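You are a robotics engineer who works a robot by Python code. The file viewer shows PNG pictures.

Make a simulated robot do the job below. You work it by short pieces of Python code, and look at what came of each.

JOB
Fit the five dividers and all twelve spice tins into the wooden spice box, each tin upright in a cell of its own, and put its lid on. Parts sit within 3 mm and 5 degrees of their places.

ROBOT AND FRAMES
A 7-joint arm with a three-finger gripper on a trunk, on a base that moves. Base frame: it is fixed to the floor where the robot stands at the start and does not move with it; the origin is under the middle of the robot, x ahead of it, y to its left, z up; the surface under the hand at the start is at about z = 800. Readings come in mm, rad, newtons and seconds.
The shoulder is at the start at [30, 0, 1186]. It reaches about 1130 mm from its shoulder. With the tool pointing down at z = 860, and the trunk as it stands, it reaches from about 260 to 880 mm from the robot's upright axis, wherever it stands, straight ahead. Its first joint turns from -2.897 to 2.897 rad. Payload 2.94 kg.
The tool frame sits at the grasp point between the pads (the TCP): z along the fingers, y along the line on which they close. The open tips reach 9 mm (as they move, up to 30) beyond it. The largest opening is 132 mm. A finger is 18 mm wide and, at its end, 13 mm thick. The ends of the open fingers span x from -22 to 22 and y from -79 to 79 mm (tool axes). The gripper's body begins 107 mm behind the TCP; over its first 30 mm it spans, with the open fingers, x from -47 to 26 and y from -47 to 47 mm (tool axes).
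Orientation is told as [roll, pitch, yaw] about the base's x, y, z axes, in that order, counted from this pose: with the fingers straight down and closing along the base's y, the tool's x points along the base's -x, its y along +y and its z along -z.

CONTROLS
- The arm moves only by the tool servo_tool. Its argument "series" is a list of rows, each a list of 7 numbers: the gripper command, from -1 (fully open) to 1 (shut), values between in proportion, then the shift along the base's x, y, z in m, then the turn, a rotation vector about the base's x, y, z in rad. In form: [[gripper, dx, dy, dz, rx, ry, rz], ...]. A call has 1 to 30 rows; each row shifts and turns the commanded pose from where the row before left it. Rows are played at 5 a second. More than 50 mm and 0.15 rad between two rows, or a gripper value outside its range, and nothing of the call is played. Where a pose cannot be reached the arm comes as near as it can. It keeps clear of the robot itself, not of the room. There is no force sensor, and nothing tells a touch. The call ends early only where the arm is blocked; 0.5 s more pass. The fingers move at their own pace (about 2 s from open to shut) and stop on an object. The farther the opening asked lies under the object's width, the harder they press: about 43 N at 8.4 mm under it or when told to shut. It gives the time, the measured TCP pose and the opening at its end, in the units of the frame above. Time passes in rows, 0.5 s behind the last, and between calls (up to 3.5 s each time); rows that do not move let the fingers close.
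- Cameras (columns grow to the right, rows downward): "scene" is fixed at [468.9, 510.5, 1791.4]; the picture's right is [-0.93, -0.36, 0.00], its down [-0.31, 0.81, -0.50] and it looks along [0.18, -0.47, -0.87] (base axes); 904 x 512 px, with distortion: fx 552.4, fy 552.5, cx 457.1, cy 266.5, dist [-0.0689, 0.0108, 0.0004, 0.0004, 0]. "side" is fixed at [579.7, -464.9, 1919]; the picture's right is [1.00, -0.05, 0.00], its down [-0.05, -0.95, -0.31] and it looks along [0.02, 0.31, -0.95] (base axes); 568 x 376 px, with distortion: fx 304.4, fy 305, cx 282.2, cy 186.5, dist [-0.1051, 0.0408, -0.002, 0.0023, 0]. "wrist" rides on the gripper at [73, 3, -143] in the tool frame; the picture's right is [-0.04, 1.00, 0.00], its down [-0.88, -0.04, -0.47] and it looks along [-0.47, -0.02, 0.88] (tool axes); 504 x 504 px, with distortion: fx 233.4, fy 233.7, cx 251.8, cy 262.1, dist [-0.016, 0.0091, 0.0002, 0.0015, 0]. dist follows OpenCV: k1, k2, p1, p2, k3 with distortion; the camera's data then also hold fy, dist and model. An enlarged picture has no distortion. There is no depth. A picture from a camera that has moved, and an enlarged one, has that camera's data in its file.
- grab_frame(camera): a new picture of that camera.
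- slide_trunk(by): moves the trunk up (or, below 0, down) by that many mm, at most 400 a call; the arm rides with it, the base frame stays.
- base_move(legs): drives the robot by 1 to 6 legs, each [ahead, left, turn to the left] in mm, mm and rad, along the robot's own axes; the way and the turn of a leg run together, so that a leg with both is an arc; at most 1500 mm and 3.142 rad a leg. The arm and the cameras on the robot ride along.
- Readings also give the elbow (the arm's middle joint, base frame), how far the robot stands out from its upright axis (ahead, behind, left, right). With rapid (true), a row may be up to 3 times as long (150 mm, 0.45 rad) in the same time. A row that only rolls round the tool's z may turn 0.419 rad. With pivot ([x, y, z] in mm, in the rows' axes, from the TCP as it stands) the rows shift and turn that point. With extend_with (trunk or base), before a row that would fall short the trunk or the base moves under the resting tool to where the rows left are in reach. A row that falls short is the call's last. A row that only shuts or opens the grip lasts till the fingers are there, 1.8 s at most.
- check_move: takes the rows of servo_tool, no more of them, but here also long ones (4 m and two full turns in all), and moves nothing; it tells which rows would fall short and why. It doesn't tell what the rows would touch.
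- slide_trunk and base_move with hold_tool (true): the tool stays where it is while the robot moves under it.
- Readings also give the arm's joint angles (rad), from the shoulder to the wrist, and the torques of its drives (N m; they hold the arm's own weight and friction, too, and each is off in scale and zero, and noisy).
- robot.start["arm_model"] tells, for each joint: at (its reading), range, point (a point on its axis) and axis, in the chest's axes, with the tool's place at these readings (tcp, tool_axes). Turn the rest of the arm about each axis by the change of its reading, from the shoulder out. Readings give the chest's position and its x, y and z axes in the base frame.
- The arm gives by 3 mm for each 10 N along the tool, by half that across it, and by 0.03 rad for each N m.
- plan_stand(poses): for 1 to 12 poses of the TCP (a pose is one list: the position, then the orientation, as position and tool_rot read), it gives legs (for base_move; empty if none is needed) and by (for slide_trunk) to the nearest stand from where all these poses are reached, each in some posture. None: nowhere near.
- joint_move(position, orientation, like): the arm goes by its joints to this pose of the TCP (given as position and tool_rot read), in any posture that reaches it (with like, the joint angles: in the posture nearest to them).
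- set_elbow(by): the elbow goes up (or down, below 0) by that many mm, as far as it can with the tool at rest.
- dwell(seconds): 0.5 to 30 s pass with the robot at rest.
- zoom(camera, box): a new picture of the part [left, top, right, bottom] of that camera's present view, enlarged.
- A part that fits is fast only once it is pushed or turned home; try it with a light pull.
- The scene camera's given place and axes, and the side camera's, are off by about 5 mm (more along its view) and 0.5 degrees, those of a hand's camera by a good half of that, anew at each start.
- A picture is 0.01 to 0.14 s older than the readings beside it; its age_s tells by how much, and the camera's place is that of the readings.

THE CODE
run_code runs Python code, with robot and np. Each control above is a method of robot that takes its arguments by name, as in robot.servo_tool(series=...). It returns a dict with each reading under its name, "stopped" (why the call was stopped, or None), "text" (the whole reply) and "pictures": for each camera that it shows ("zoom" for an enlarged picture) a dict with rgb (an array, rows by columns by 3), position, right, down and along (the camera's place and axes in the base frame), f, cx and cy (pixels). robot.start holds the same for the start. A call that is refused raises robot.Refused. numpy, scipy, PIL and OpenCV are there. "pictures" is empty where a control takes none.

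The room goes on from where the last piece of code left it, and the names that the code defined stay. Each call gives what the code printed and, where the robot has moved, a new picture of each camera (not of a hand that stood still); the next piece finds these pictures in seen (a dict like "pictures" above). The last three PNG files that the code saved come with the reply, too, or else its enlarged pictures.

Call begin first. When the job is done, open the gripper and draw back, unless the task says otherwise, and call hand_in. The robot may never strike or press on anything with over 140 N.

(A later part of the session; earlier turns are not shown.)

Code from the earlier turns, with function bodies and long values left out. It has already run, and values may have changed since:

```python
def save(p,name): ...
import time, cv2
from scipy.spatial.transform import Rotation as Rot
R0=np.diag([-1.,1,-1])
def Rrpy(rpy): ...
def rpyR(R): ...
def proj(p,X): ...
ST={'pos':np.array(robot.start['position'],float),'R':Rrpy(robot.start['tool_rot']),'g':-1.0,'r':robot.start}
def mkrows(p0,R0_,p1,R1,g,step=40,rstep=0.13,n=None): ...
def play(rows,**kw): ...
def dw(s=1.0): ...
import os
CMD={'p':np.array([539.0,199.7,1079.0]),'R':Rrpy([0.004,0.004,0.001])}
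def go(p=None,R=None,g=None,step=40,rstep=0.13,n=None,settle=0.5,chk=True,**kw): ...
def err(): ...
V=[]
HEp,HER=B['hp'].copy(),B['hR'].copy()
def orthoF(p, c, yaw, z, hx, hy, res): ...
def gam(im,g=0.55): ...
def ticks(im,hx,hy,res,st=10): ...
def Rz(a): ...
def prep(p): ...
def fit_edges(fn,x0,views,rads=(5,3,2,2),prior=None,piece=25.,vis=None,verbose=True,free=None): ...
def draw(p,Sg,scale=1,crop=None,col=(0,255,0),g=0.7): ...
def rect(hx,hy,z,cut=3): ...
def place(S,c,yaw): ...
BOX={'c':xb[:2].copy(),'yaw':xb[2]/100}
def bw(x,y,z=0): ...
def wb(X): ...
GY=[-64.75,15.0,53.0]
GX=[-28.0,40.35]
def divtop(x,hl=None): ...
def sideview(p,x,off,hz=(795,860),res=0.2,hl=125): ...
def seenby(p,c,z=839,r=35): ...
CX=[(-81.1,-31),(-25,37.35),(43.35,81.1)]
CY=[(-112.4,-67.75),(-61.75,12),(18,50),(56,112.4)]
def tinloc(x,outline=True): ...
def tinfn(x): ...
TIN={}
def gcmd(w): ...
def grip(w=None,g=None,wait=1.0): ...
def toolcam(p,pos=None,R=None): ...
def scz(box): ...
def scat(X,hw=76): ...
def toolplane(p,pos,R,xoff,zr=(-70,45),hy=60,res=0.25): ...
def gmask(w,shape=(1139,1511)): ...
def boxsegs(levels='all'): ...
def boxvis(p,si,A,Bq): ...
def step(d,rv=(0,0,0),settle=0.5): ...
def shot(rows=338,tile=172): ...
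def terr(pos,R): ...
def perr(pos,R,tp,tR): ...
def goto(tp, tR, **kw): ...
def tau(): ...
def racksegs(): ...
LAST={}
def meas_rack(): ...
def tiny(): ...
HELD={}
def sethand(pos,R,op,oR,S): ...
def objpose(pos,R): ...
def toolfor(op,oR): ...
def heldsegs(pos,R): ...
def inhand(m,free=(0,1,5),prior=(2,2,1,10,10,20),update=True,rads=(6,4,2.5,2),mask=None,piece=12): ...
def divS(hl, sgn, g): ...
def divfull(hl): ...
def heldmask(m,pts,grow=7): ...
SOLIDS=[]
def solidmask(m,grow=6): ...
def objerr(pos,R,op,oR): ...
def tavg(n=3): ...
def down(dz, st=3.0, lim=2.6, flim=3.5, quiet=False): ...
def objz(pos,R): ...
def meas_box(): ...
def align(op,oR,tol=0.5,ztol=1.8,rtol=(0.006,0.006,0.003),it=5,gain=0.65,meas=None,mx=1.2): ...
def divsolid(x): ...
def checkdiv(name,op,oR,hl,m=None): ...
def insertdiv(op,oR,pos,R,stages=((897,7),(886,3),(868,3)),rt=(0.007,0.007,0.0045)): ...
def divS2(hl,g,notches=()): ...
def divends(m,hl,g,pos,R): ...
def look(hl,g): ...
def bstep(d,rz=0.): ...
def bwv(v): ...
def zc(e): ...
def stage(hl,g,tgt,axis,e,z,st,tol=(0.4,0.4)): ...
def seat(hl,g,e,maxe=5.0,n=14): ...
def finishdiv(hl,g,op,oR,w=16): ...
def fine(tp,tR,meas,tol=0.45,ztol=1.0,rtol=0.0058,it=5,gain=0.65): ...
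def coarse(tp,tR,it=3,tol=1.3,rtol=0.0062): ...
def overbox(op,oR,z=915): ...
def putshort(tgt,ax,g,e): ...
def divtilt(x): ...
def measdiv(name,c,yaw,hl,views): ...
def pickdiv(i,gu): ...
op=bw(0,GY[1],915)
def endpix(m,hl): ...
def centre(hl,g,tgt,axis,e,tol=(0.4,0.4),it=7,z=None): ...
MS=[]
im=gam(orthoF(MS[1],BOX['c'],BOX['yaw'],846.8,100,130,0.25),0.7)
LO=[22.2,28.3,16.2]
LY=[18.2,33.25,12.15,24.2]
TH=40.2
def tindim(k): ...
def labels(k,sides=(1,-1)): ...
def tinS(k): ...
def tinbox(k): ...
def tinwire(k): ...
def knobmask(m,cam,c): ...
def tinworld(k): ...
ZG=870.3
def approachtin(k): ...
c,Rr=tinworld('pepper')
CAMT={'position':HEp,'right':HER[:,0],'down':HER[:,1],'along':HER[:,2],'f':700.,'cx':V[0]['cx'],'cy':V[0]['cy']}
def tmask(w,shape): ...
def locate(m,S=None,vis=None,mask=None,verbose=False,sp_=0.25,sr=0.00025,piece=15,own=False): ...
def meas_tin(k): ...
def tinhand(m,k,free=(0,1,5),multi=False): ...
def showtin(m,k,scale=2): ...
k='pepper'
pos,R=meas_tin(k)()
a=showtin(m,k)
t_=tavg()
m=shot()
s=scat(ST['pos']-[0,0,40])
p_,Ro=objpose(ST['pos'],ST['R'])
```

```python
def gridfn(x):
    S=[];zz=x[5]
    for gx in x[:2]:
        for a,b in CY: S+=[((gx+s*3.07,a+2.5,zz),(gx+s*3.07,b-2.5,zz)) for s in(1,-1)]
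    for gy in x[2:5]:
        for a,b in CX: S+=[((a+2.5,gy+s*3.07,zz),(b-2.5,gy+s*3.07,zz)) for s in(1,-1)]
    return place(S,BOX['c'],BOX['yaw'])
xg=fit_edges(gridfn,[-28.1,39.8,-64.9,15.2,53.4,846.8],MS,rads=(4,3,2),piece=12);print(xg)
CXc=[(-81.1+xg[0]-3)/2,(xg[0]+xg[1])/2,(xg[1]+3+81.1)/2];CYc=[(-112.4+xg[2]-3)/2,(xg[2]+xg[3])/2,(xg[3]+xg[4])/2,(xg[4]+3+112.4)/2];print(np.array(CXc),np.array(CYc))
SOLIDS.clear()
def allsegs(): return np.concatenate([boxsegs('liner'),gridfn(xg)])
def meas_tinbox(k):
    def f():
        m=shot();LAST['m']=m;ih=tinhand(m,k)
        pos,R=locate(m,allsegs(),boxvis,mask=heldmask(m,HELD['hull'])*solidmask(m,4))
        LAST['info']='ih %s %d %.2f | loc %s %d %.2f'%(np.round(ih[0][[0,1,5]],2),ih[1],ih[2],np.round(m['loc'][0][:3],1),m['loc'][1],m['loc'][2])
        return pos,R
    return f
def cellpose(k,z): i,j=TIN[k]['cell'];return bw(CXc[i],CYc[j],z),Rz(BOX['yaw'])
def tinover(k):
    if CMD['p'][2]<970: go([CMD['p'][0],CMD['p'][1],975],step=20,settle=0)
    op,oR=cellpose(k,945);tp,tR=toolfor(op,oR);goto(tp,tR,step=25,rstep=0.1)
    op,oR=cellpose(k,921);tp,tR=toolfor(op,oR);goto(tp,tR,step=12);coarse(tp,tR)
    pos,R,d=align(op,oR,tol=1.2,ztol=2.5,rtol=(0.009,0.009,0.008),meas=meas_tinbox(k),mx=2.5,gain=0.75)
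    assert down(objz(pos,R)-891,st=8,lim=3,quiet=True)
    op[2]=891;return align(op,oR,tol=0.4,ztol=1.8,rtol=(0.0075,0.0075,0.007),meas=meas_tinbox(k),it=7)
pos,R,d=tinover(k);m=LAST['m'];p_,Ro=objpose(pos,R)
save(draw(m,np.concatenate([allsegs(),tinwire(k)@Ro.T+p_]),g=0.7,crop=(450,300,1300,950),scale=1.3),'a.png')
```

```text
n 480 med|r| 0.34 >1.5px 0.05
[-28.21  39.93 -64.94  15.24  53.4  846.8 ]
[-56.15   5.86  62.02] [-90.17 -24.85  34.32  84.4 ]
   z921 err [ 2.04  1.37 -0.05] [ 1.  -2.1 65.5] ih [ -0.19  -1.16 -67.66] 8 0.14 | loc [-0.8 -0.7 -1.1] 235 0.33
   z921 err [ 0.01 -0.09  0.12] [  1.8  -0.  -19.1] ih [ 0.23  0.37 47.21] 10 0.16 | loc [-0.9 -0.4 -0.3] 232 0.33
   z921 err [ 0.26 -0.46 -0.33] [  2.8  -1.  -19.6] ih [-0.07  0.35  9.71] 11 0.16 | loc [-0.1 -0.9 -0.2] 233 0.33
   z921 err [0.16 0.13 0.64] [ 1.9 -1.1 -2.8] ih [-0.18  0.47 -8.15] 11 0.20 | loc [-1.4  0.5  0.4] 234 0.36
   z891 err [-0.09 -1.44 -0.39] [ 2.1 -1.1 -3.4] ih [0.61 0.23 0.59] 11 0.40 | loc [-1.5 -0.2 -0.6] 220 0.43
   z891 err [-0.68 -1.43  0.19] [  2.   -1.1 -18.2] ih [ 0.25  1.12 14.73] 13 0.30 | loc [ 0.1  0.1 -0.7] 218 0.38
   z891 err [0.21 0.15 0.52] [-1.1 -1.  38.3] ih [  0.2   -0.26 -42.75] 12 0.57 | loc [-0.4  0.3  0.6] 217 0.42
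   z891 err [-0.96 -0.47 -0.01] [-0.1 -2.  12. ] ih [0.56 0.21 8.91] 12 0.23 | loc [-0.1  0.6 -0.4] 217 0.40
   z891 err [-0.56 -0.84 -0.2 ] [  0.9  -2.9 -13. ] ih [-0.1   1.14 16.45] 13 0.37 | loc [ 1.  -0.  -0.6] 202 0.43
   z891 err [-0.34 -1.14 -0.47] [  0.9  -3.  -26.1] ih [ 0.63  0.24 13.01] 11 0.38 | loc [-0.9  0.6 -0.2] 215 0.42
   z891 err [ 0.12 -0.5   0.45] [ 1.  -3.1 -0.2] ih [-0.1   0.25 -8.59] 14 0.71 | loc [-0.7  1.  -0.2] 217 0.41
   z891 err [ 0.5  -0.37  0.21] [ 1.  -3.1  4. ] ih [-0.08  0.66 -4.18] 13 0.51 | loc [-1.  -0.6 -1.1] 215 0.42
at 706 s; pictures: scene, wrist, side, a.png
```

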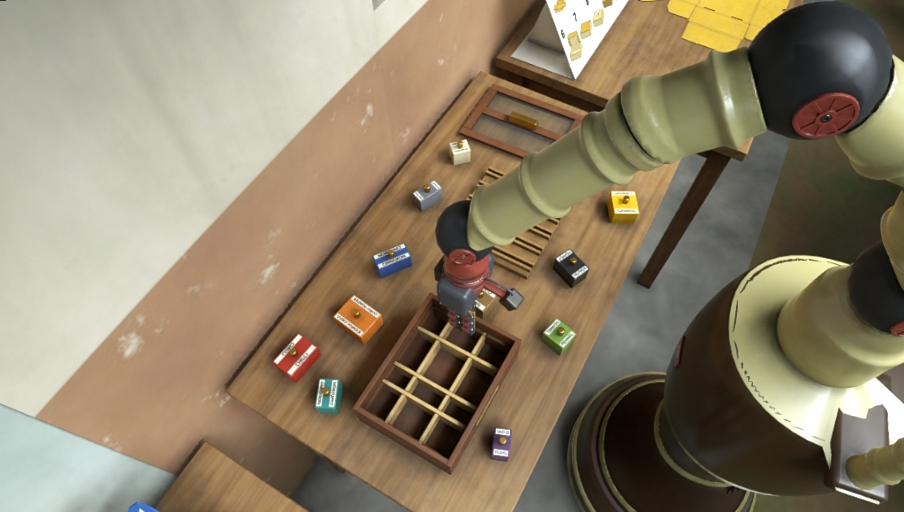

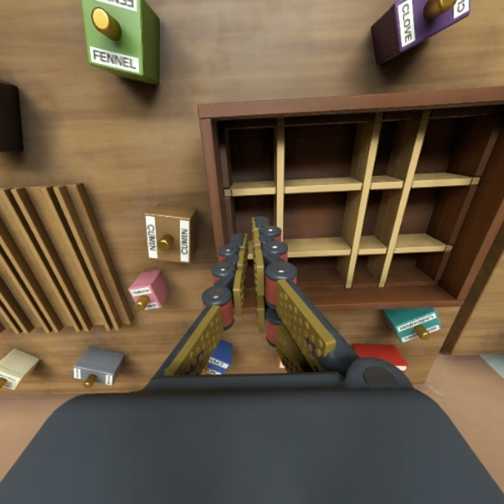

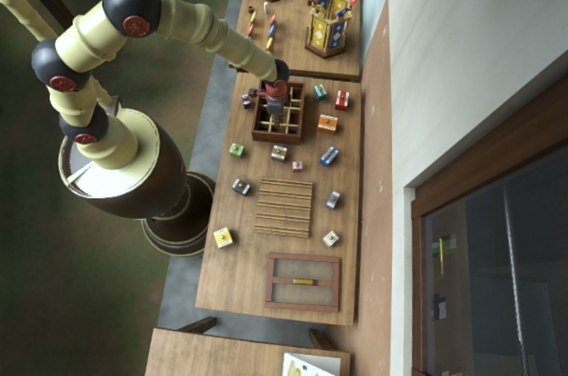

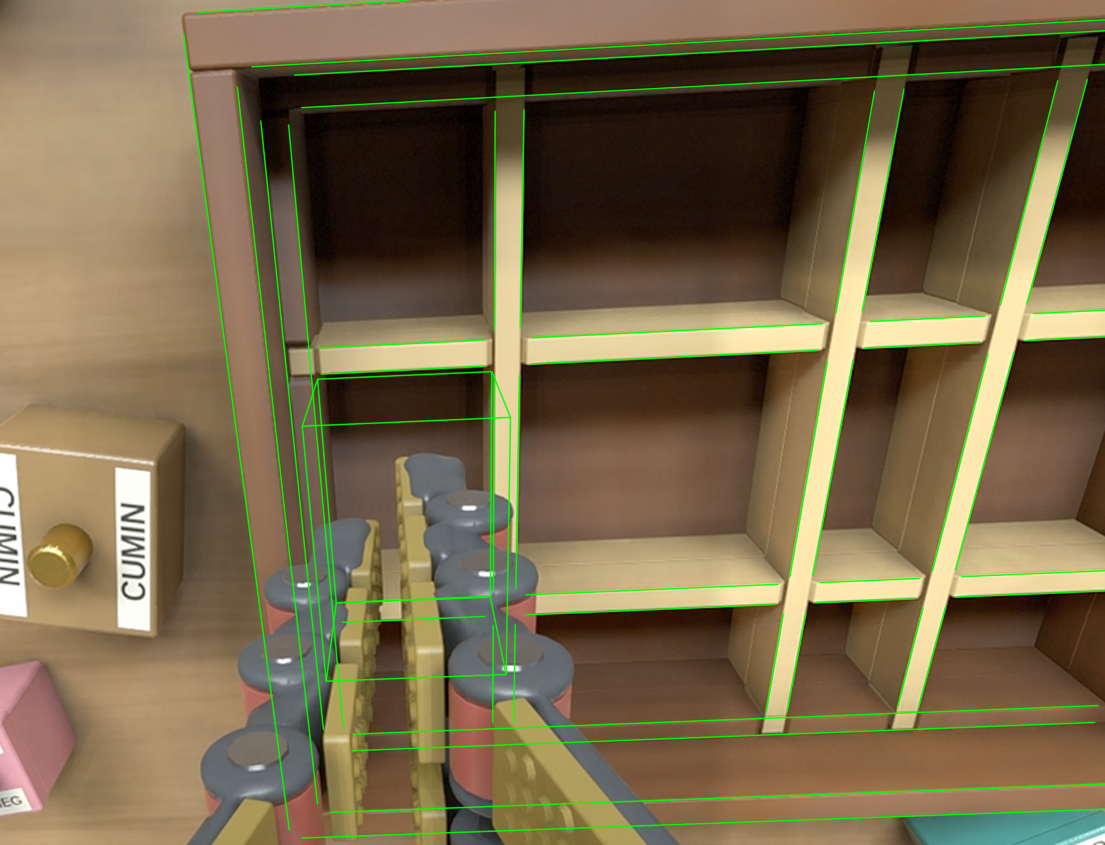

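```python
print(ST['r']['width'],ST['g'])
import glob
fs=sorted([f for f in os.listdir('.') if f.endswith('.png') and f[0].isdigit()],key=lambda f:int(f.split('_')[0]))
print(len(fs),[f for f in fs if 'zoom' not in f][-70:])
go(CMD['p']+[0,0,55],step=20)
tiny()
```

```text
3.9 0.9393939393939394
0 []
at 707 s; pictures: scene, wrist, side, z.png
```

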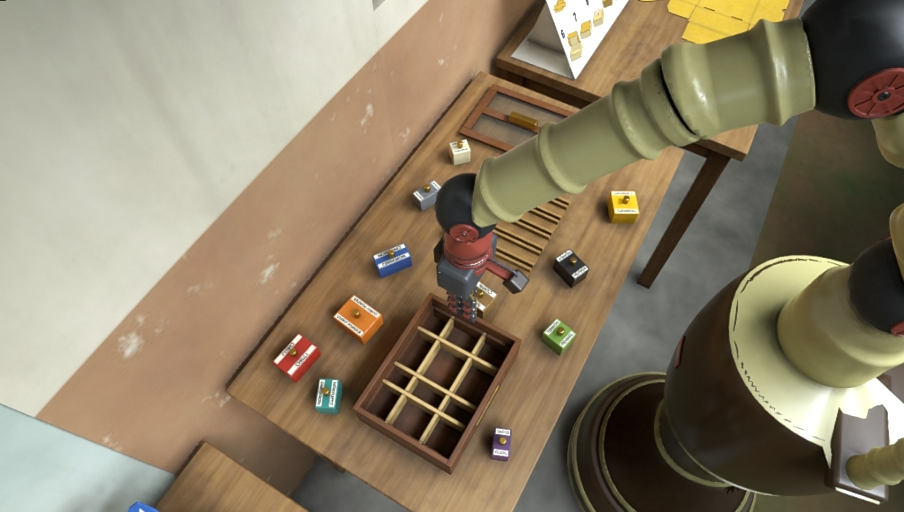

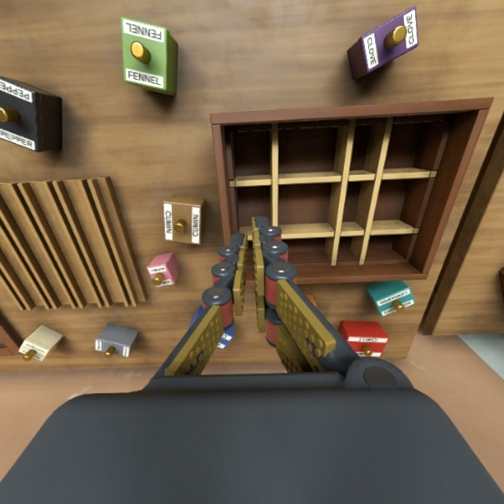

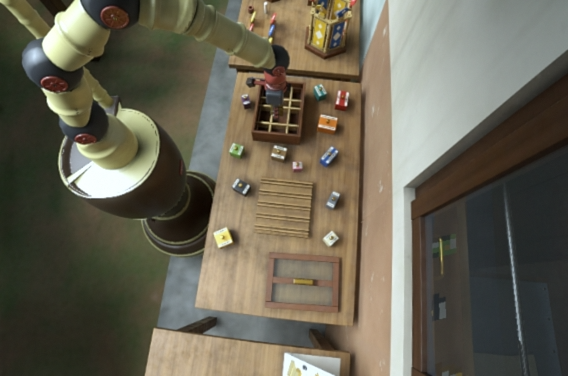

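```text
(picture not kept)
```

```python
grip(28);goto([470,-95,960],-0.2);m=shot();LAST['m']=m
c0=tinworld('pepper')[0];im=ticks(orthoF(m,c0[:2],0,839.2,55,55,0.2),55,55,0.2);save(im,'a.png')
def refind(k,m,span=20,yspan=0.5):
    x0=TIN[k]['x'].copy();S=tinS(k);prep(m);q=dict(m);q['M']=m['valid']*gmask(m['w'],m['valid'].shape)
    hx,hy,lo,li,ly=tindim(k);res=0.5;H=span+50
    O=orthoF(m,x0[:2],0,839.2,H,H,res).min(2).astype(np.float32);O=cv2.morphologyEx(O,cv2.MORPH_CLOSE,np.ones((5,5),np.uint8));best=None
    n=int(np.hypot(hx,hy)/res)+2
    for yw in x0[2]/100+np.arange(-yspan,yspan+1e-6,0.02):
        X,Y=np.meshgrid(np.arange(-n,n+1)*res,np.arange(-n,n+1)*res,indexing='ij');u=X*np.cos(yw)+Y*np.sin(yw);v=-X*np.sin(yw)+Y*np.cos(yw)
        Tm=((np.abs(u)<lo)&(np.abs(u)>li)&(np.abs(v)<ly)).astype(np.float32);r=cv2.matchTemplate(O,Tm,cv2.TM_CCOEFF_NORMED)
        _,mx,_,loc=cv2.minMaxLoc(r)
        if best is None or mx>best[0]: best=(mx,x0[0]-H+(loc[1]+n)*res,x0[1]-H+(loc[0]+n)*res,yw*100)
    fn=lambda x:S@Rz(x[2]/100).T+[x[0],x[1],839.2]
    x=fit_edges(fn,best[1:],[q],rads=(4,2.5,1.5),piece=5);TIN[k]['x'][:3]=x;print(k,best[0],x,'moved',x-x0[:3])
refind('pepper',m)
```

```text
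n 30 med|r| 0.15 >1.5px 0.0
pepper 0.9380179047584534 [445.26 -99.67 -58.18] moved [  5.89   3.51 -38.68]
at 712 s; pictures: scene, wrist, side, a.png
```

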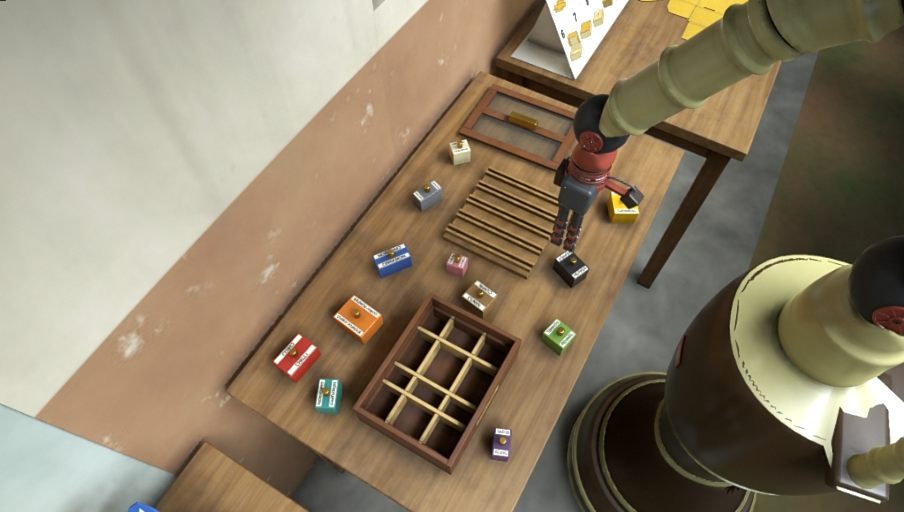

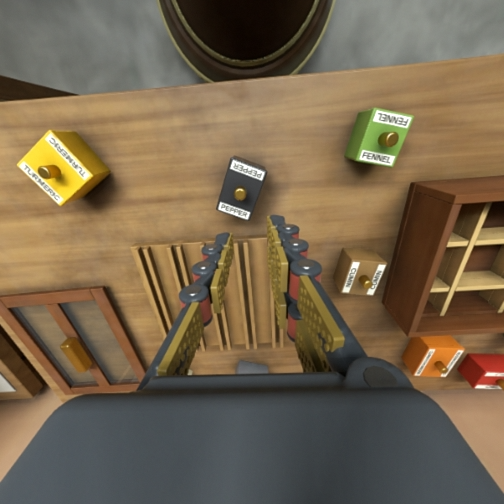

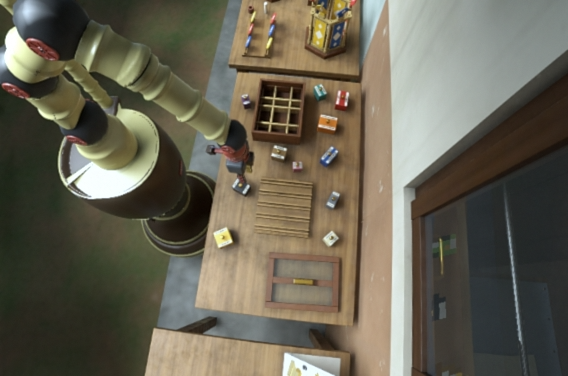

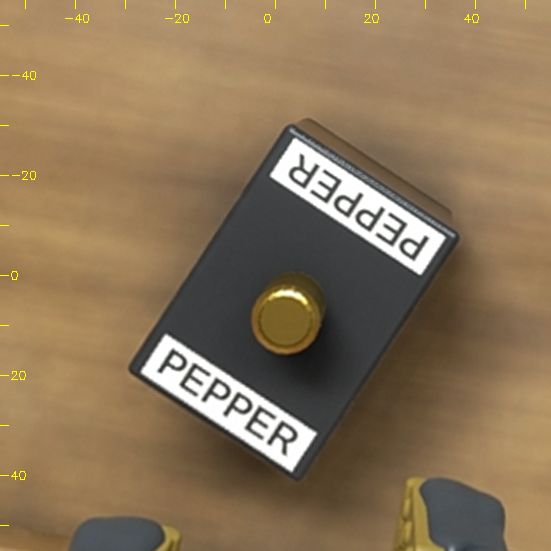

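```python
ZG=869.2;k='pepper'
pos,R=approachtin(k)
sethand(pos,R,*tinworld(k),tinS(k));HELD['hull']=tinbox(k);print(HELD['p'],tau())
zs=[]
def wz(): return robot.zoom(camera='wrist',box=[208,196,292,280])['pictures']['zoom']['rgb']
for w in (17,12,8,4,0):
    ww=grip(w);m=shot(300,152);print(w,ww,tinhand(m,k,multi=(w==12)),HELD['p'],tau())
    if w in (12,4,0): zs.append(wz())
save(np.hstack(zs),'a.png')
go(CMD['p']+[0,0,4.5],step=1.5)
for i in range(3):
    dw(4);m=shot(300,152);print(ST['r']['width'],tinhand(m,k),HELD['p'],ST['pos'])
```

```text
err [-1.07  2.23 -1.06] [ 5.   0.3 -4.8]
   err [-0.35  0.32 -0.22] [ 5.   0.3 -4.8]
   down 890.6(1.0,0.1) 882.5(-0.3,-0.1) 877.2(1.2,0.0) 871.0(1.8,-0.0)
   err [-0.09 -0.12 -1.64] [ 5.   0.3 -4.8]
   err [-0.13  0.07 -0.67] [ 4.4 -0.5 -4.8]
(array([ 1.14, -1.47,  1.17, -0.01, -0.02, -0.01]), 20, 0.11764596561454052)
[ 0.21  0.39 30.67] [ -0.02 -22.44 -19.4   -5.68   0.05   0.13  -0.17]
17 16.8 (array([ 0.15, -0.22, -0.  ,  0.  , -0.  ,  0.37]), 19, 0.14) [ 0.07  0.17 30.67] [  0.21 -22.83 -19.85  -5.92  -0.03   0.12  -0.13]
12 11.3 (array([ 0.3 ,  0.75,  0.  , -0.  , -0.  , -8.21]), 17, 0.15) [-0.24  0.92 30.67] [  0.71 -22.3  -19.74  -5.89  -0.1    0.08  -0.15]
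8 11.4 (array([ 0.01,  0.01,  0.  , -0.  ,  0.  , 10.44]), 17, 0.16) [-0.25  0.94 30.67] [  0.52 -22.78 -20.18  -6.06  -0.04   0.09  -0.15]
4 11.1 (array([ 0.07,  0.09, -0.  ,  0.  ,  0.  , -7.91]), 17, 0.18) [-0.32  1.03 30.67] [  0.41 -22.71 -19.53  -6.01  -0.04   0.06  -0.24]
0 11.1 (array([ 0.01, -0.07, -0.  , -0.  ,  0.  , -0.94]), 17, 0.19) [-0.33  0.96 30.67] [  0.36 -22.29 -20.13  -5.49  -0.05   0.12  -0.17]
11.1 (array([ 0.  ,  0.01, -0.  , -0.  ,  0.  ,  0.11]), 17, 0.2) [-0.33  0.97 30.67] [445.4 -99.4 871.4]
11.1 (array([-0.01,  0.02, -0.  ,  0.  , -0.  ,  0.78]), 17, 0.19) [-0.33  0.99 30.67] [445.4 -99.4 871.4]
11.1 (array([ 0.01,  0.  ,  0.  , -0.  ,  0.  , -0.28]), 17, 0.2) [-0.33  0.99 30.67] [445.4 -99.4 871.4]
at 751 s; pictures: scene, wrist, side, a.png
```

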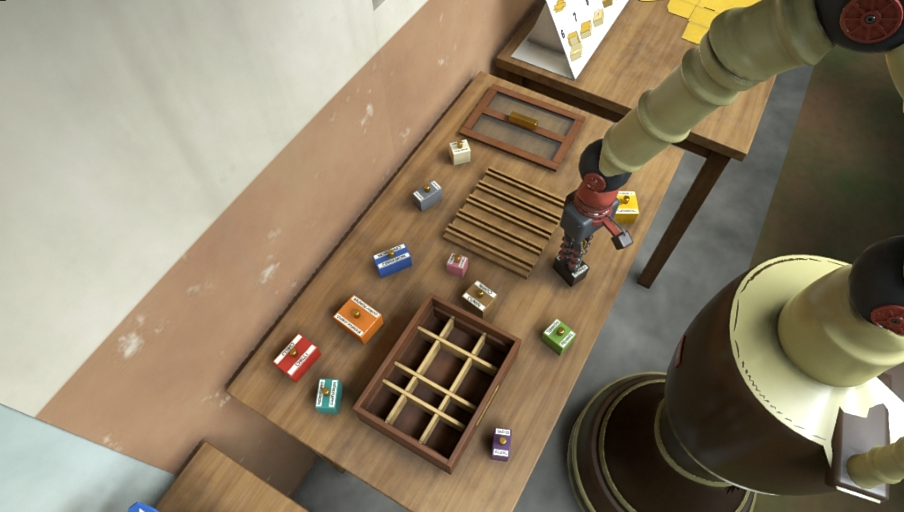

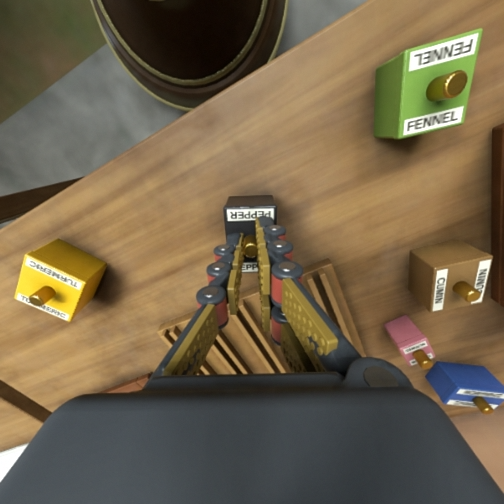

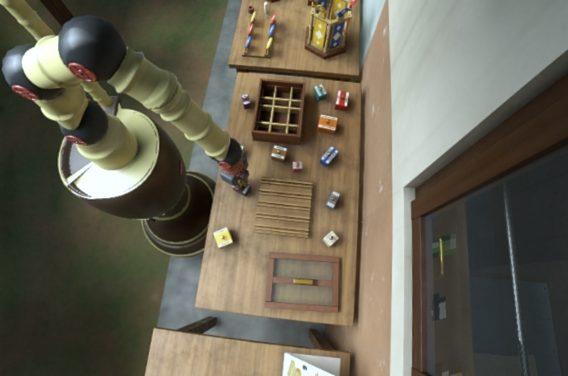

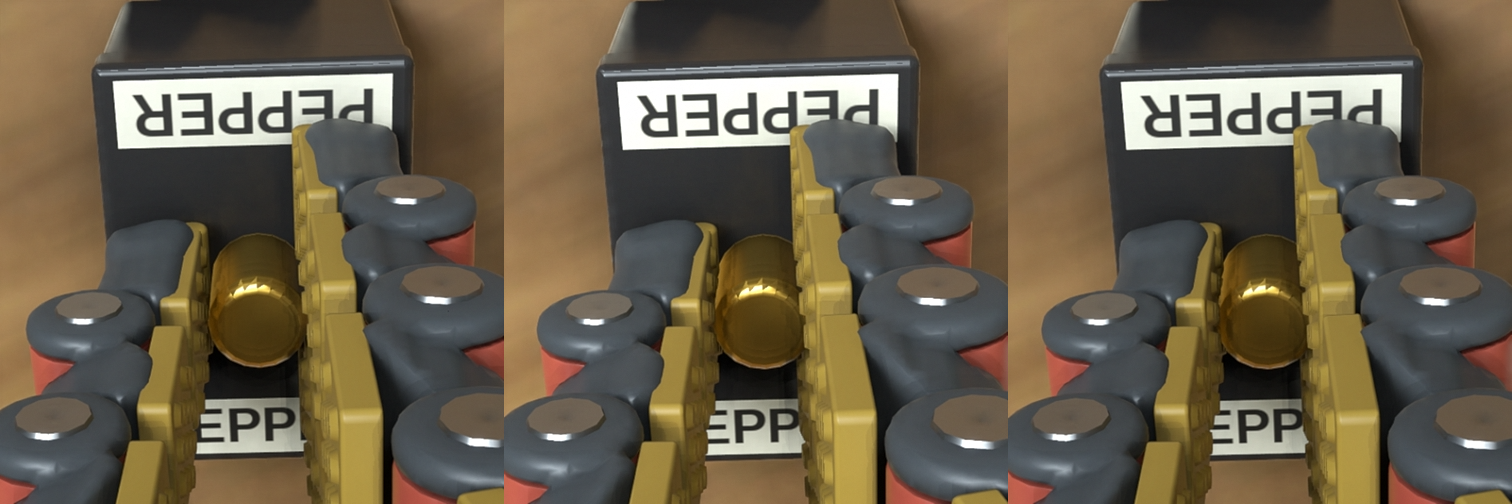

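```python
def chk(tag):
    m=shot(300,152);LAST['m']=m;d=tinhand(m,k,multi=True);print(tag,'w',ST['r']['width'],d[0][[0,1,5]],d[1:],HELD['p'],'z',ST['pos'][2]);assert ST['r']['width']>9
go(CMD['p']+[0,0,3],step=1.5);chk('up3')
for st in (8,25):
    go(CMD['p']+[-10,45,0],step=st);chk('y+ %d'%st)
    go(CMD['p']+[10,-45,0],step=st);chk('y- %d'%st)
for st in (4,10):
    go(CMD['p']+[0,0,10],step=st);chk('z+ %d'%st)
    go(CMD['p']+[0,0,-10],step=st);chk('z- %d'%st)
y0=rpyR(CMD['R'])[2];go(None,y0+0.4,rstep=0.1);chk('yaw');
tiny()
```

```text
up3 w 11.1 [-0.01 -0.01 -0.05] (17, 0.19) [-0.33  0.98 30.67] z 875.6
y+ 8 w 11.1 [ 0.01 -0.   -0.29] (17, 0.19) [-0.34  0.98 30.67] z 874.8
y- 8 w 11.1 [-0.01  0.01  0.59] (17, 0.19) [-0.33  1.   30.67] z 874.8
y+ 25 w 11.1 [ 0.01  0.   -0.01] (17, 0.18) [-0.34  1.   30.67] z 877.1
y- 25 w 11.1 [-0.    0.01  0.66] (17, 0.19) [-0.34  1.01 30.67] z 875.7
z+ 4 w 11.1 [ 0.01 -0.02 -1.09] (17, 0.18) [-0.35  0.99 30.67] z 885.5
z- 4 w 11.1 [-0.    0.    0.29] (17, 0.18) [-0.35  1.   30.67] z 876.5
z+ 10 w 11.1 [ 0.   -0.01 -0.24] (17, 0.17) [-0.35  0.99 30.67] z 885.2
z- 10 w 11.1 [-0.01  0.    0.27] (17, 0.16) [-0.34  0.99 30.67] z 876.3
yaw w 11.1 [-0.   -0.01 -0.43] (17, 0.18) [-0.34  0.98 30.67] z 877.4
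at 766 s; pictures: scene, wrist, side, z.png
```

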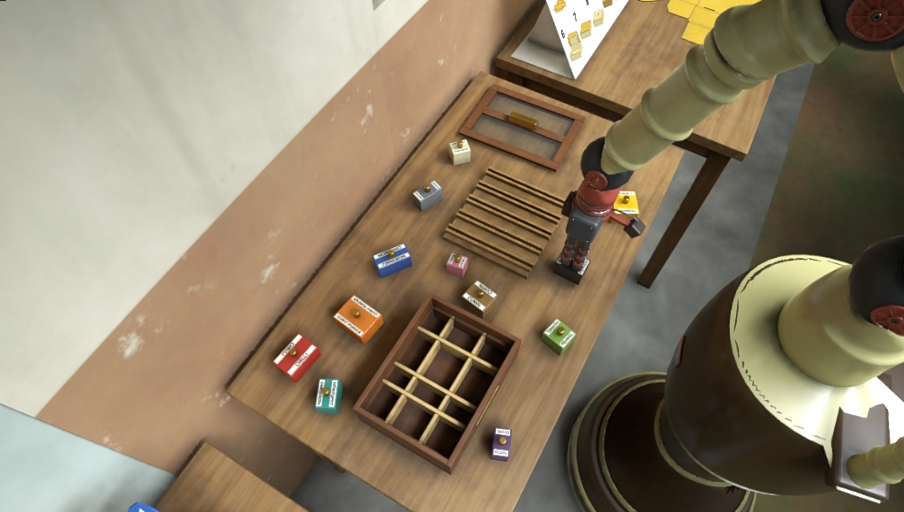

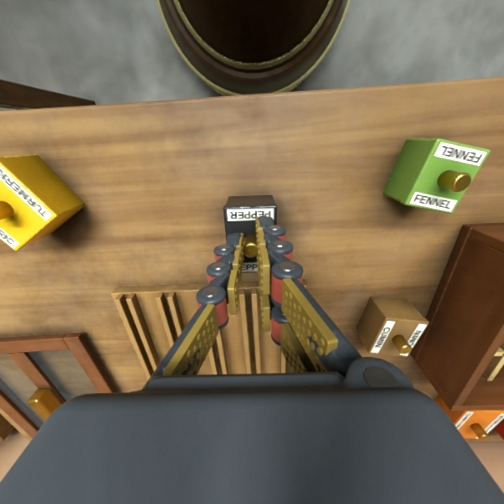

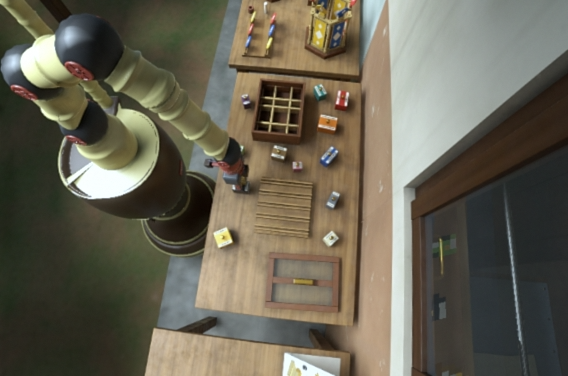

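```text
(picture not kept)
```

```python
def held():
    if ST['r']['width']<9: raise RuntimeError('nothing in the hand')
def meas_tinbox(k):
    def f():
        held();m=shot();LAST['m']=m;ih=tinhand(m,k)
        if ih[1]<10 or ih[2]>0.5: print('   WARNING weak in-hand fit',ih)
        pos,R=locate(m,allsegs(),boxvis,mask=heldmask(m,HELD['hull'])*solidmask(m,4))
        LAST['info']='ih %s %d %.2f | loc %s %d %.2f'%(np.round(ih[0][[0,1,5]],2),ih[1],ih[2],np.round(m['loc'][0][:3],1),m['loc'][1],m['loc'][2])
        return pos,R
    return f
def smooth(p,R=None,vmax=12,rmax=0.06,settle=0.5):
    # eased straight move
    p=np.array(p,float);R=CMD['R'] if R is None else R
    d=p-CMD['p'];rv=Rot.from_matrix(R@CMD['R'].T).as_rotvec()
    t=robot.check_move(series=mkrows(CMD['p'],CMD['R'],p,R,ST['g'],n=10))['text']
    if 'every row is in reach' not in t: raise RuntimeError('check: '+t)
    n=max(np.linalg.norm(d)/vmax,np.linalg.norm(rv)/rmax,1)
    parts=int(np.ceil(n/25));n=n/parts
    for j in range(parts):
        N=int(np.ceil(n))+3;w=np.minimum(1,np.minimum(np.arange(1,N+1),np.arange(N,0,-1))/4.);w=w/w.sum()/parts
        r=play([[ST['g'],*(d*a/1000).tolist(),*(rv*a).tolist()] for a in w])
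        if r['stopped']:
            CMD['p']=ST['pos'].copy();CMD['R']=ST['R'].copy();raise RuntimeError('stopped')
        CMD['p']=CMD['p']+d/parts;CMD['R']=Rot.from_rotvec(rv/parts).as_matrix()@CMD['R']
        if LAST.get('hold'): held()
    if settle: dw(settle)
def sgoto(tp,tR,**kw): smooth(np.array(tp,float)-np.clip(ST['pos']-CMD['p'],-8,8),tR,**kw)
def tinover(k):
    LAST['hold']=True
    sgoto([ST['pos'][0],ST['pos'][1],962],CMD['R'],vmax=8);chk('lifted')
    op,oR=cellpose(k,930);tp,tR=toolfor(op,oR);sgoto(tp,tR,vmax=14);coarse(tp,tR);held()
    pos,R,d=align(op,oR,tol=1.3,ztol=2.5,rtol=(0.009,0.009,0.009),meas=meas_tinbox(k),mx=2.5,gain=0.75)
    assert down(objz(pos,R)-891,st=6,lim=3.2,quiet=True)
    op[2]=891;return align(op,oR,tol=0.42,ztol=1.8,rtol=(0.0075,0.0075,0.007),meas=meas_tinbox(k),it=7)
pos,R,d=tinover(k);m=LAST['m'];p_,Ro=objpose(pos,R)
save(draw(m,np.concatenate([allsegs(),tinwire(k)@Ro.T+p_]),g=0.7,crop=(550,450,1000,900),scale=1.8),'a.png')
```

```text
lifted w 11.1 [0.   0.02 0.5 ] (17, 0.19) [-0.34  1.   30.67] z 960.4
   z930 err [ 2.4   0.26 -0.56] [ 1.  -5.6 -3.2] ih [-0.01  0.02  1.5 ] 17 0.17 | loc [-1.2  0.5 -0.6] 233 0.32
   z930 err [ 1.29  0.73 -0.62] [ 0.7 -5.6 -3.9] ih [0.01 0.02 0.73] 17 0.17 | loc [-0.  -0.7 -0. ] 233 0.32
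   z891 err [1.71 0.25 1.57] [ 0.1 -5.1 -4.1] ih [-0.   -0.   -0.02] 17 0.16 | loc [ 0.7  1.  -0.3] 213 0.38
   z891 err [0.63 0.8  1.47] [ 0.1 -5.2 -3.9] ih [0.   0.01 0.06] 17 0.17 | loc [-0.7  0.3 -0.7] 213 0.40
   z891 err [0.   0.1  0.43] [ 0.1 -5.1 -3.4] ih [-0.01 -0.03 -0.42] 17 0.16 | loc [ 0.1  0.8 -0.5] 213 0.40
at 790 s; pictures: scene, wrist, side, a.png
```

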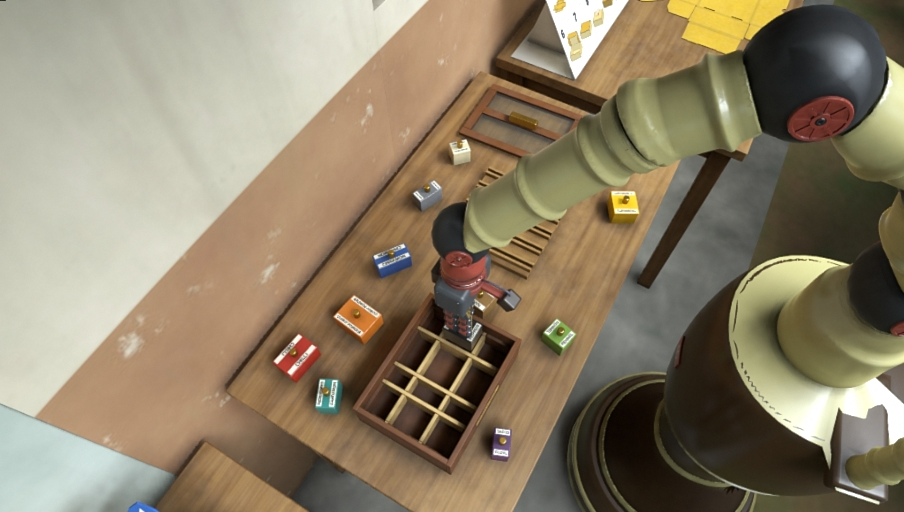

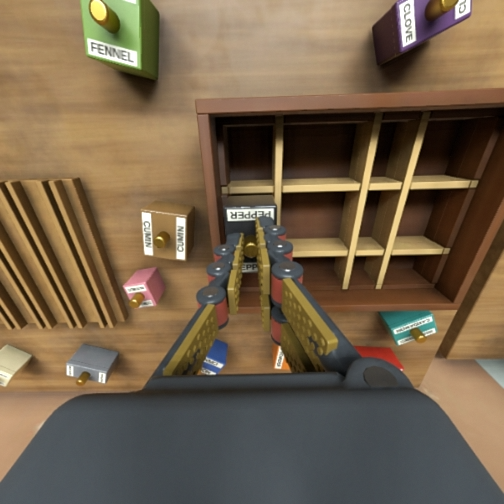

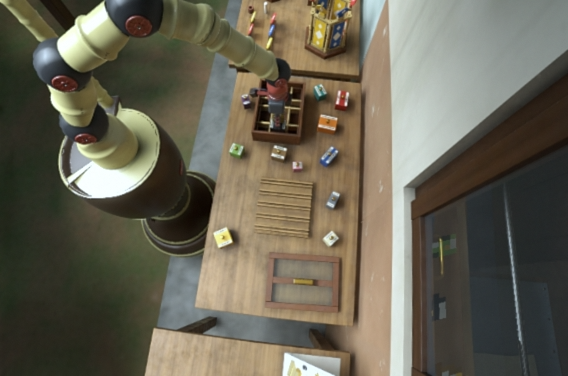

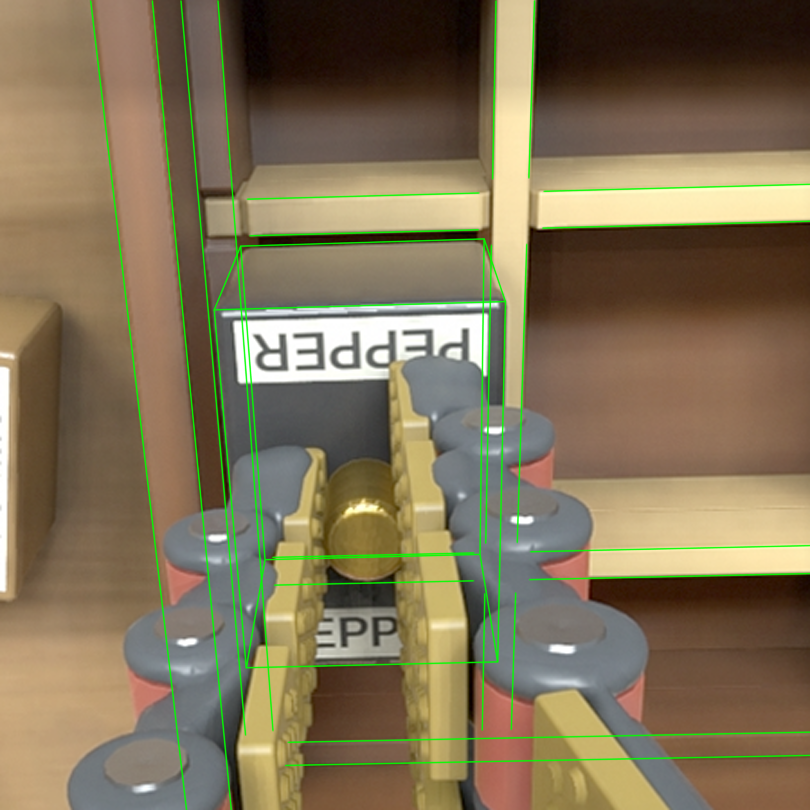

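```python
ZS=810.4+TH
def tinseat(k,pos,R):
    f=meas_tinbox(k)
    for z,st,it in ((881,2.5,3),(868,3.3,3),(857,3,3)):
        ok=down(objz(pos,R)-z,st=st,lim=3.3,quiet=True);op,oR=cellpose(k,z)
        pos,R,d=align(op,oR,tol=0.65,ztol=9,rtol=(0.015,0.015,0.015),meas=f,it=it if ok else 0,mx=0.9)
        if not ok or d[2]<-2.5: return False,pos,R
    ok=down(objz(pos,R)-ZS+1.2,st=2,lim=3.3,quiet=True);op,oR=cellpose(k,ZS);pos,R,d=align(op,oR,meas=f,it=0)
    return abs(d[2])<1.3,pos,R
ok,pos,R=tinseat(k,pos,R);print(ok,tau(),err());m=LAST['m'];p_,Ro=objpose(pos,R)
save(draw(m,[],g=0.7,crop=(550,450,1000,900),scale=1.6),'a.png')
```

```text
z881 err [-0.12 -1.16 -0.53] [ 0.7 -4.7 -3.8] ih [0.01 0.02 0.36] 17 0.17 | loc [-0.6  0.5 -1.1] 204 0.40
   z881 err [-0.34  0.45 -0.61] [ 0.9 -5.3 -3.9] ih [-0.    0.    0.03] 17 0.16 | loc [ 0.5  0.4 -1. ] 204 0.40
   z868 err [-1.01 -1.05 -0.88] [ 1.8 -6.9 -4.1] ih [0.   0.01 0.05] 17 0.17 | loc [-0.9 -0.5 -0.6] 194 0.39
   z868 err [-0.61 -0.27  0.08] [ 1.8 -6.9 -4.1] ih [-0.   -0.   -0.04] 17 0.17 | loc [-0.8  0.8 -0.9] 191 0.38
   z857 err [-0.4   0.31 -1.  ] [ 1.9 -6.9 -4.4] ih [0.   0.01 0.03] 17 0.17 | loc [-0.5 -0.4  0.2] 182 0.42
   z851 err [0.16 0.93 0.77] [-0.  -7.  -2.3] ih [ 0.    0.   -0.72] 17 0.18 | loc [ 0.4  0.  -0.7] 163 0.44
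True [  1.41 -29.24 -22.46  -8.86  -0.36  -0.08  -0.11] [ 5.42 -5.1   2.98 -4.26  1.88  0.46]
at 812 s; pictures: scene, wrist, side, a.png
```

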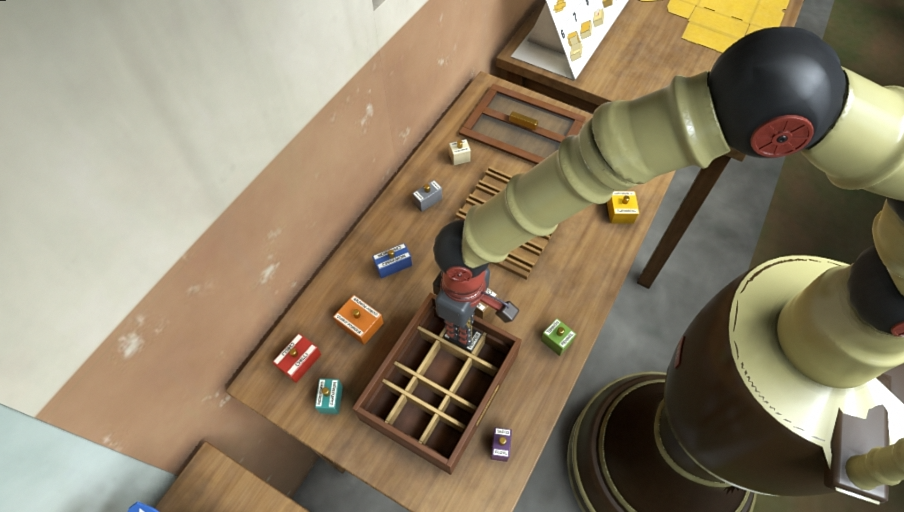

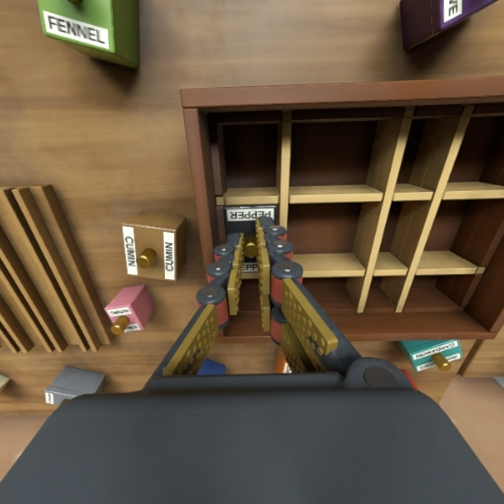

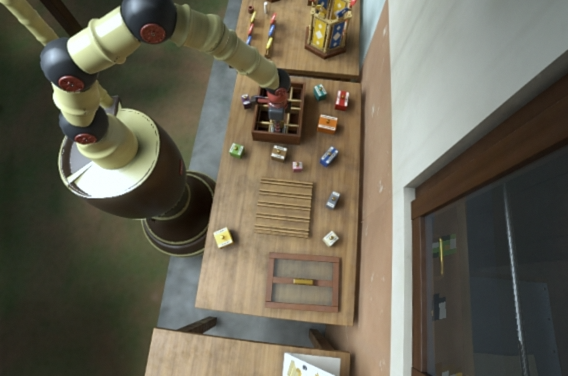

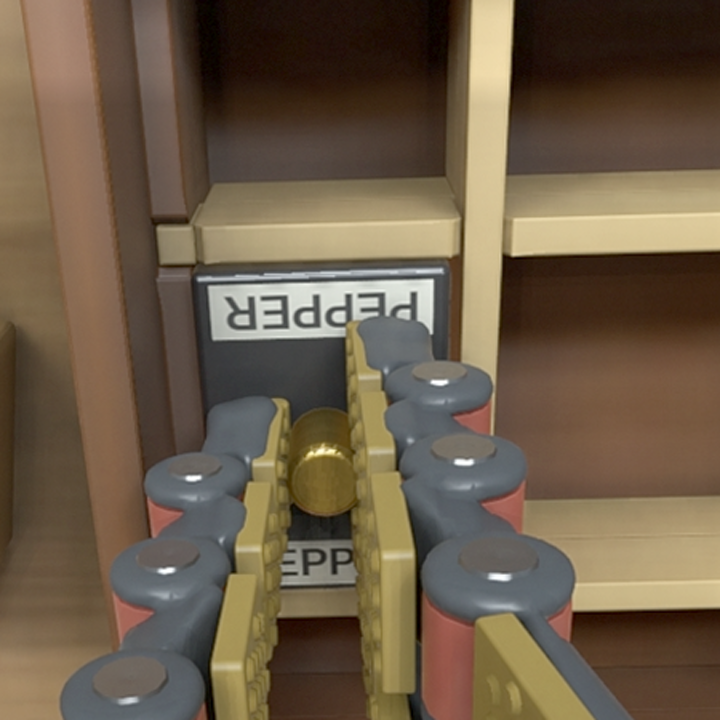

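```python
DONE={}
def tinrelease(k):
    LAST['hold']=False;step((0,0,0.6));w=grip(17)
    go(CMD['p']+[0,0,20],step=4,settle=0);go(CMD['p']+[0,0,62],step=15)
    op,oR=cellpose(k,ZS);a=np.linspace(0,6.28,8)
    SOLIDS.append(tinbox(k)[::2]@oR.T+op);SOLIDS.append(np.array([op+[7*np.cos(t),7*np.sin(t),h] for t in a for h in (0,17)]))
    grip(28);m=shot();pos,R=locate(m,allsegs(),boxvis,mask=solidmask(m,4));LAST['m']=m
    q=dict(m);q['M']=m['M']*knobmask(m,m,op);S=tinS(k)
    x=fit_edges(lambda x:S@Rz(x[2]/100).T+[x[0],x[1],x[3]],[op[0],op[1],BOX['yaw']*100,ZS],[q],rads=(6,3,1.5),piece=5,prior=[5,5,10,3],verbose=False)
    DONE[k]=x;print(k,'PLACED: off centre',(wb([x[0],x[1],0])-wb(op))[:2],'yaw deg %.2f'%np.degrees(x[2]/100-BOX['yaw']),'top z %.1f'%x[3],len(fit_edges.last[1]))
def picktin(k):
    pos,R=approachtin(k)
    sethand(pos,R,*tinworld(k),tinS(k));HELD['hull']=tinbox(k)
    grip(17);w=grip(g=1);m=shot(300,152);LAST['m']=m;print('closed',w,tinhand(m,k,multi=True),HELD['p']);held()
    go(CMD['p']+[0,0,6],step=1.5);chk('up6')
ZG=869.0
tinrelease(k)
k='fennel';picktin(k);save(showtin(LAST['m'],k,1.5),'a.png')
```

```text
pepper PLACED: off centre [ 0.08 -0.66] yaw deg 0.28 top z 851.1 26
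   err [-0.57  0.15  0.23] [4.5 0.3 1.2]
   down 888.3(1.0,-0.1) 879.7(1.4,-0.6) 870.1(0.8,-0.2)
   err [-2.17 -0.9  -1.58] [4.5 0.3 1.2]
   err [-0.26  1.49 -1.01] [2.6 1.1 1.2]
   err [-0.34  1.29 -0.89] [2.6 1.1 1.2]
   err [-0.32  1.25 -0.65] [2.4 5.5 0.2]
   err [-0.36  1.22 -0.51] [3.7 6.  0.2]
   err [-1.48 -1.38 -0.71] [ 2.5  3.3 -2.8]
(array([-0.74,  0.62,  0.61,  0.  , -0.01, -0.02]), 17, 0.13315215728461005)
closed 10.7 (array([-0.41, -0.03,  0.  , -0.  , -0.  , 29.73]), 13, 0.1) [ 1.35 -1.57 30.5 ]
up6 w 10.7 [ 0.01  0.01 -0.02] (13, 0.12) [ 1.34 -1.56 30.5 ] z 872.9
at 844 s; pictures: scene, wrist, side, a.png
```

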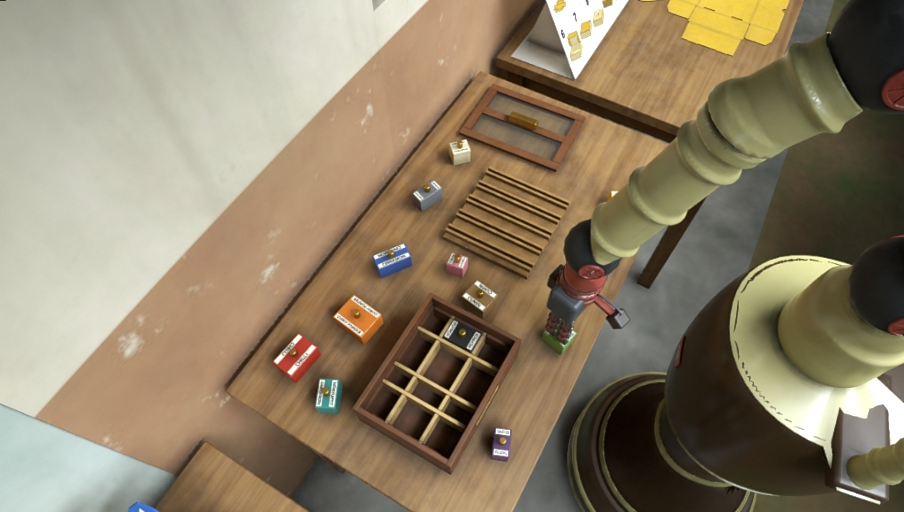

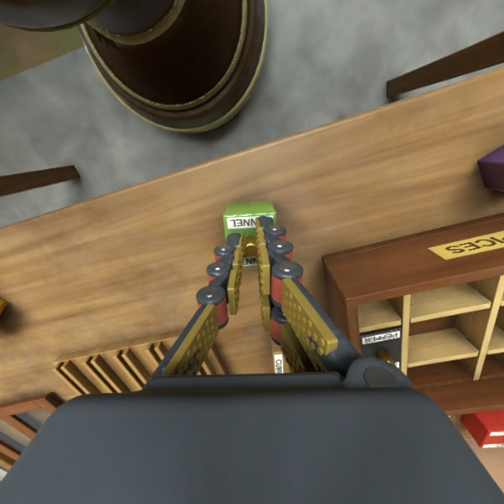

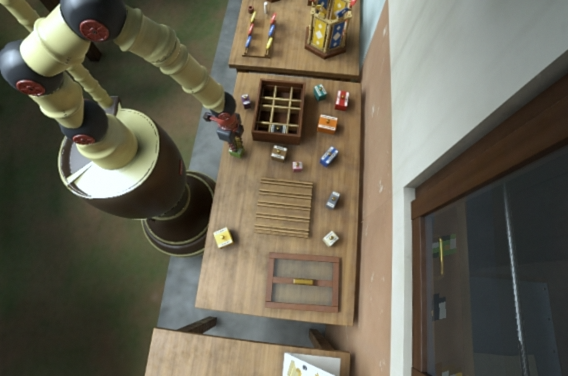

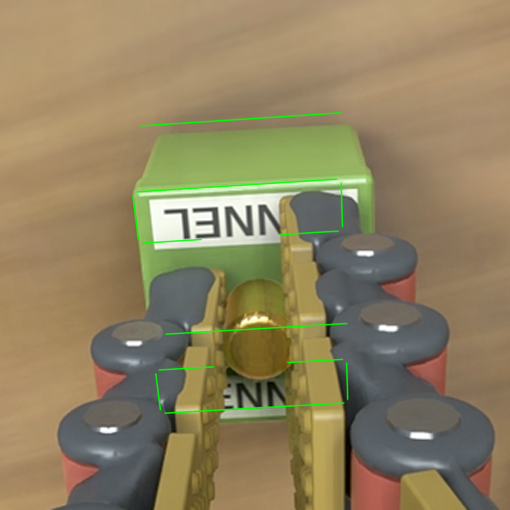

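```python
def seatfit(m,k):
    HELD['p'][:2]=[-0.3,1.0];return tinhand(m,k,multi=True)
def bottomcheck(m,k):
    # where the lower edge on the camera's side lies against the model (mm), as a check of tilt
    hx,hy=tindim(k)[:2];q=dict(prep(m));q.update(CAMT);q['M']=m['valid'].astype(np.uint8)
    fn=lambda x:np.array([((-hx+1.1+x[0],-hy+5,-TH),(-hx+1.1+x[0],hy-5,-TH)),((-hx+0.7+x[0]*0.6,-hy+0.6+x[1],-14),(-hx+0.7+x[0]*0.9,-hy+0.6+x[1],-36)),((-hx+0.7+x[0]*0.6,hy-0.6+x[2],-14),(-hx+0.7+x[0]*0.9,hy-0.6+x[2],-36))])@HELD['R'].T+HELD['p']
    return fit_edges(fn,[0,0,0.],[q],rads=(5,3,2),piece=7,prior=[3,3,3],verbose=False)
HELD['R']=HELD['R']@Rz(-0.03)
m=LAST['m'];print(seatfit(m,k),HELD['p'],Rot.from_matrix(R0@HELD['R']).as_rotvec()*1000,bottomcheck(m,k))
a=showtin(m,k,1.5);s=scat(ST['pos']-[0,0,40]);p_,Ro=objpose(ST['pos'],ST['R']);b=draw(s,tinwire(k)@Ro.T+p_,g=0.8,crop=(280,85,620,425),scale=1.5);save(np.hstack([a,b]),'a.png')
```

```text
(array([ 0.08, -0.21,  0.  , -0.  , -0.  ,  9.23]), 12, 0.29) [-0.38  0.79 30.5 ] [1.01 4.   6.15] [-0.65  0.12  0.42]
at 844 s; pictures: a.png
```

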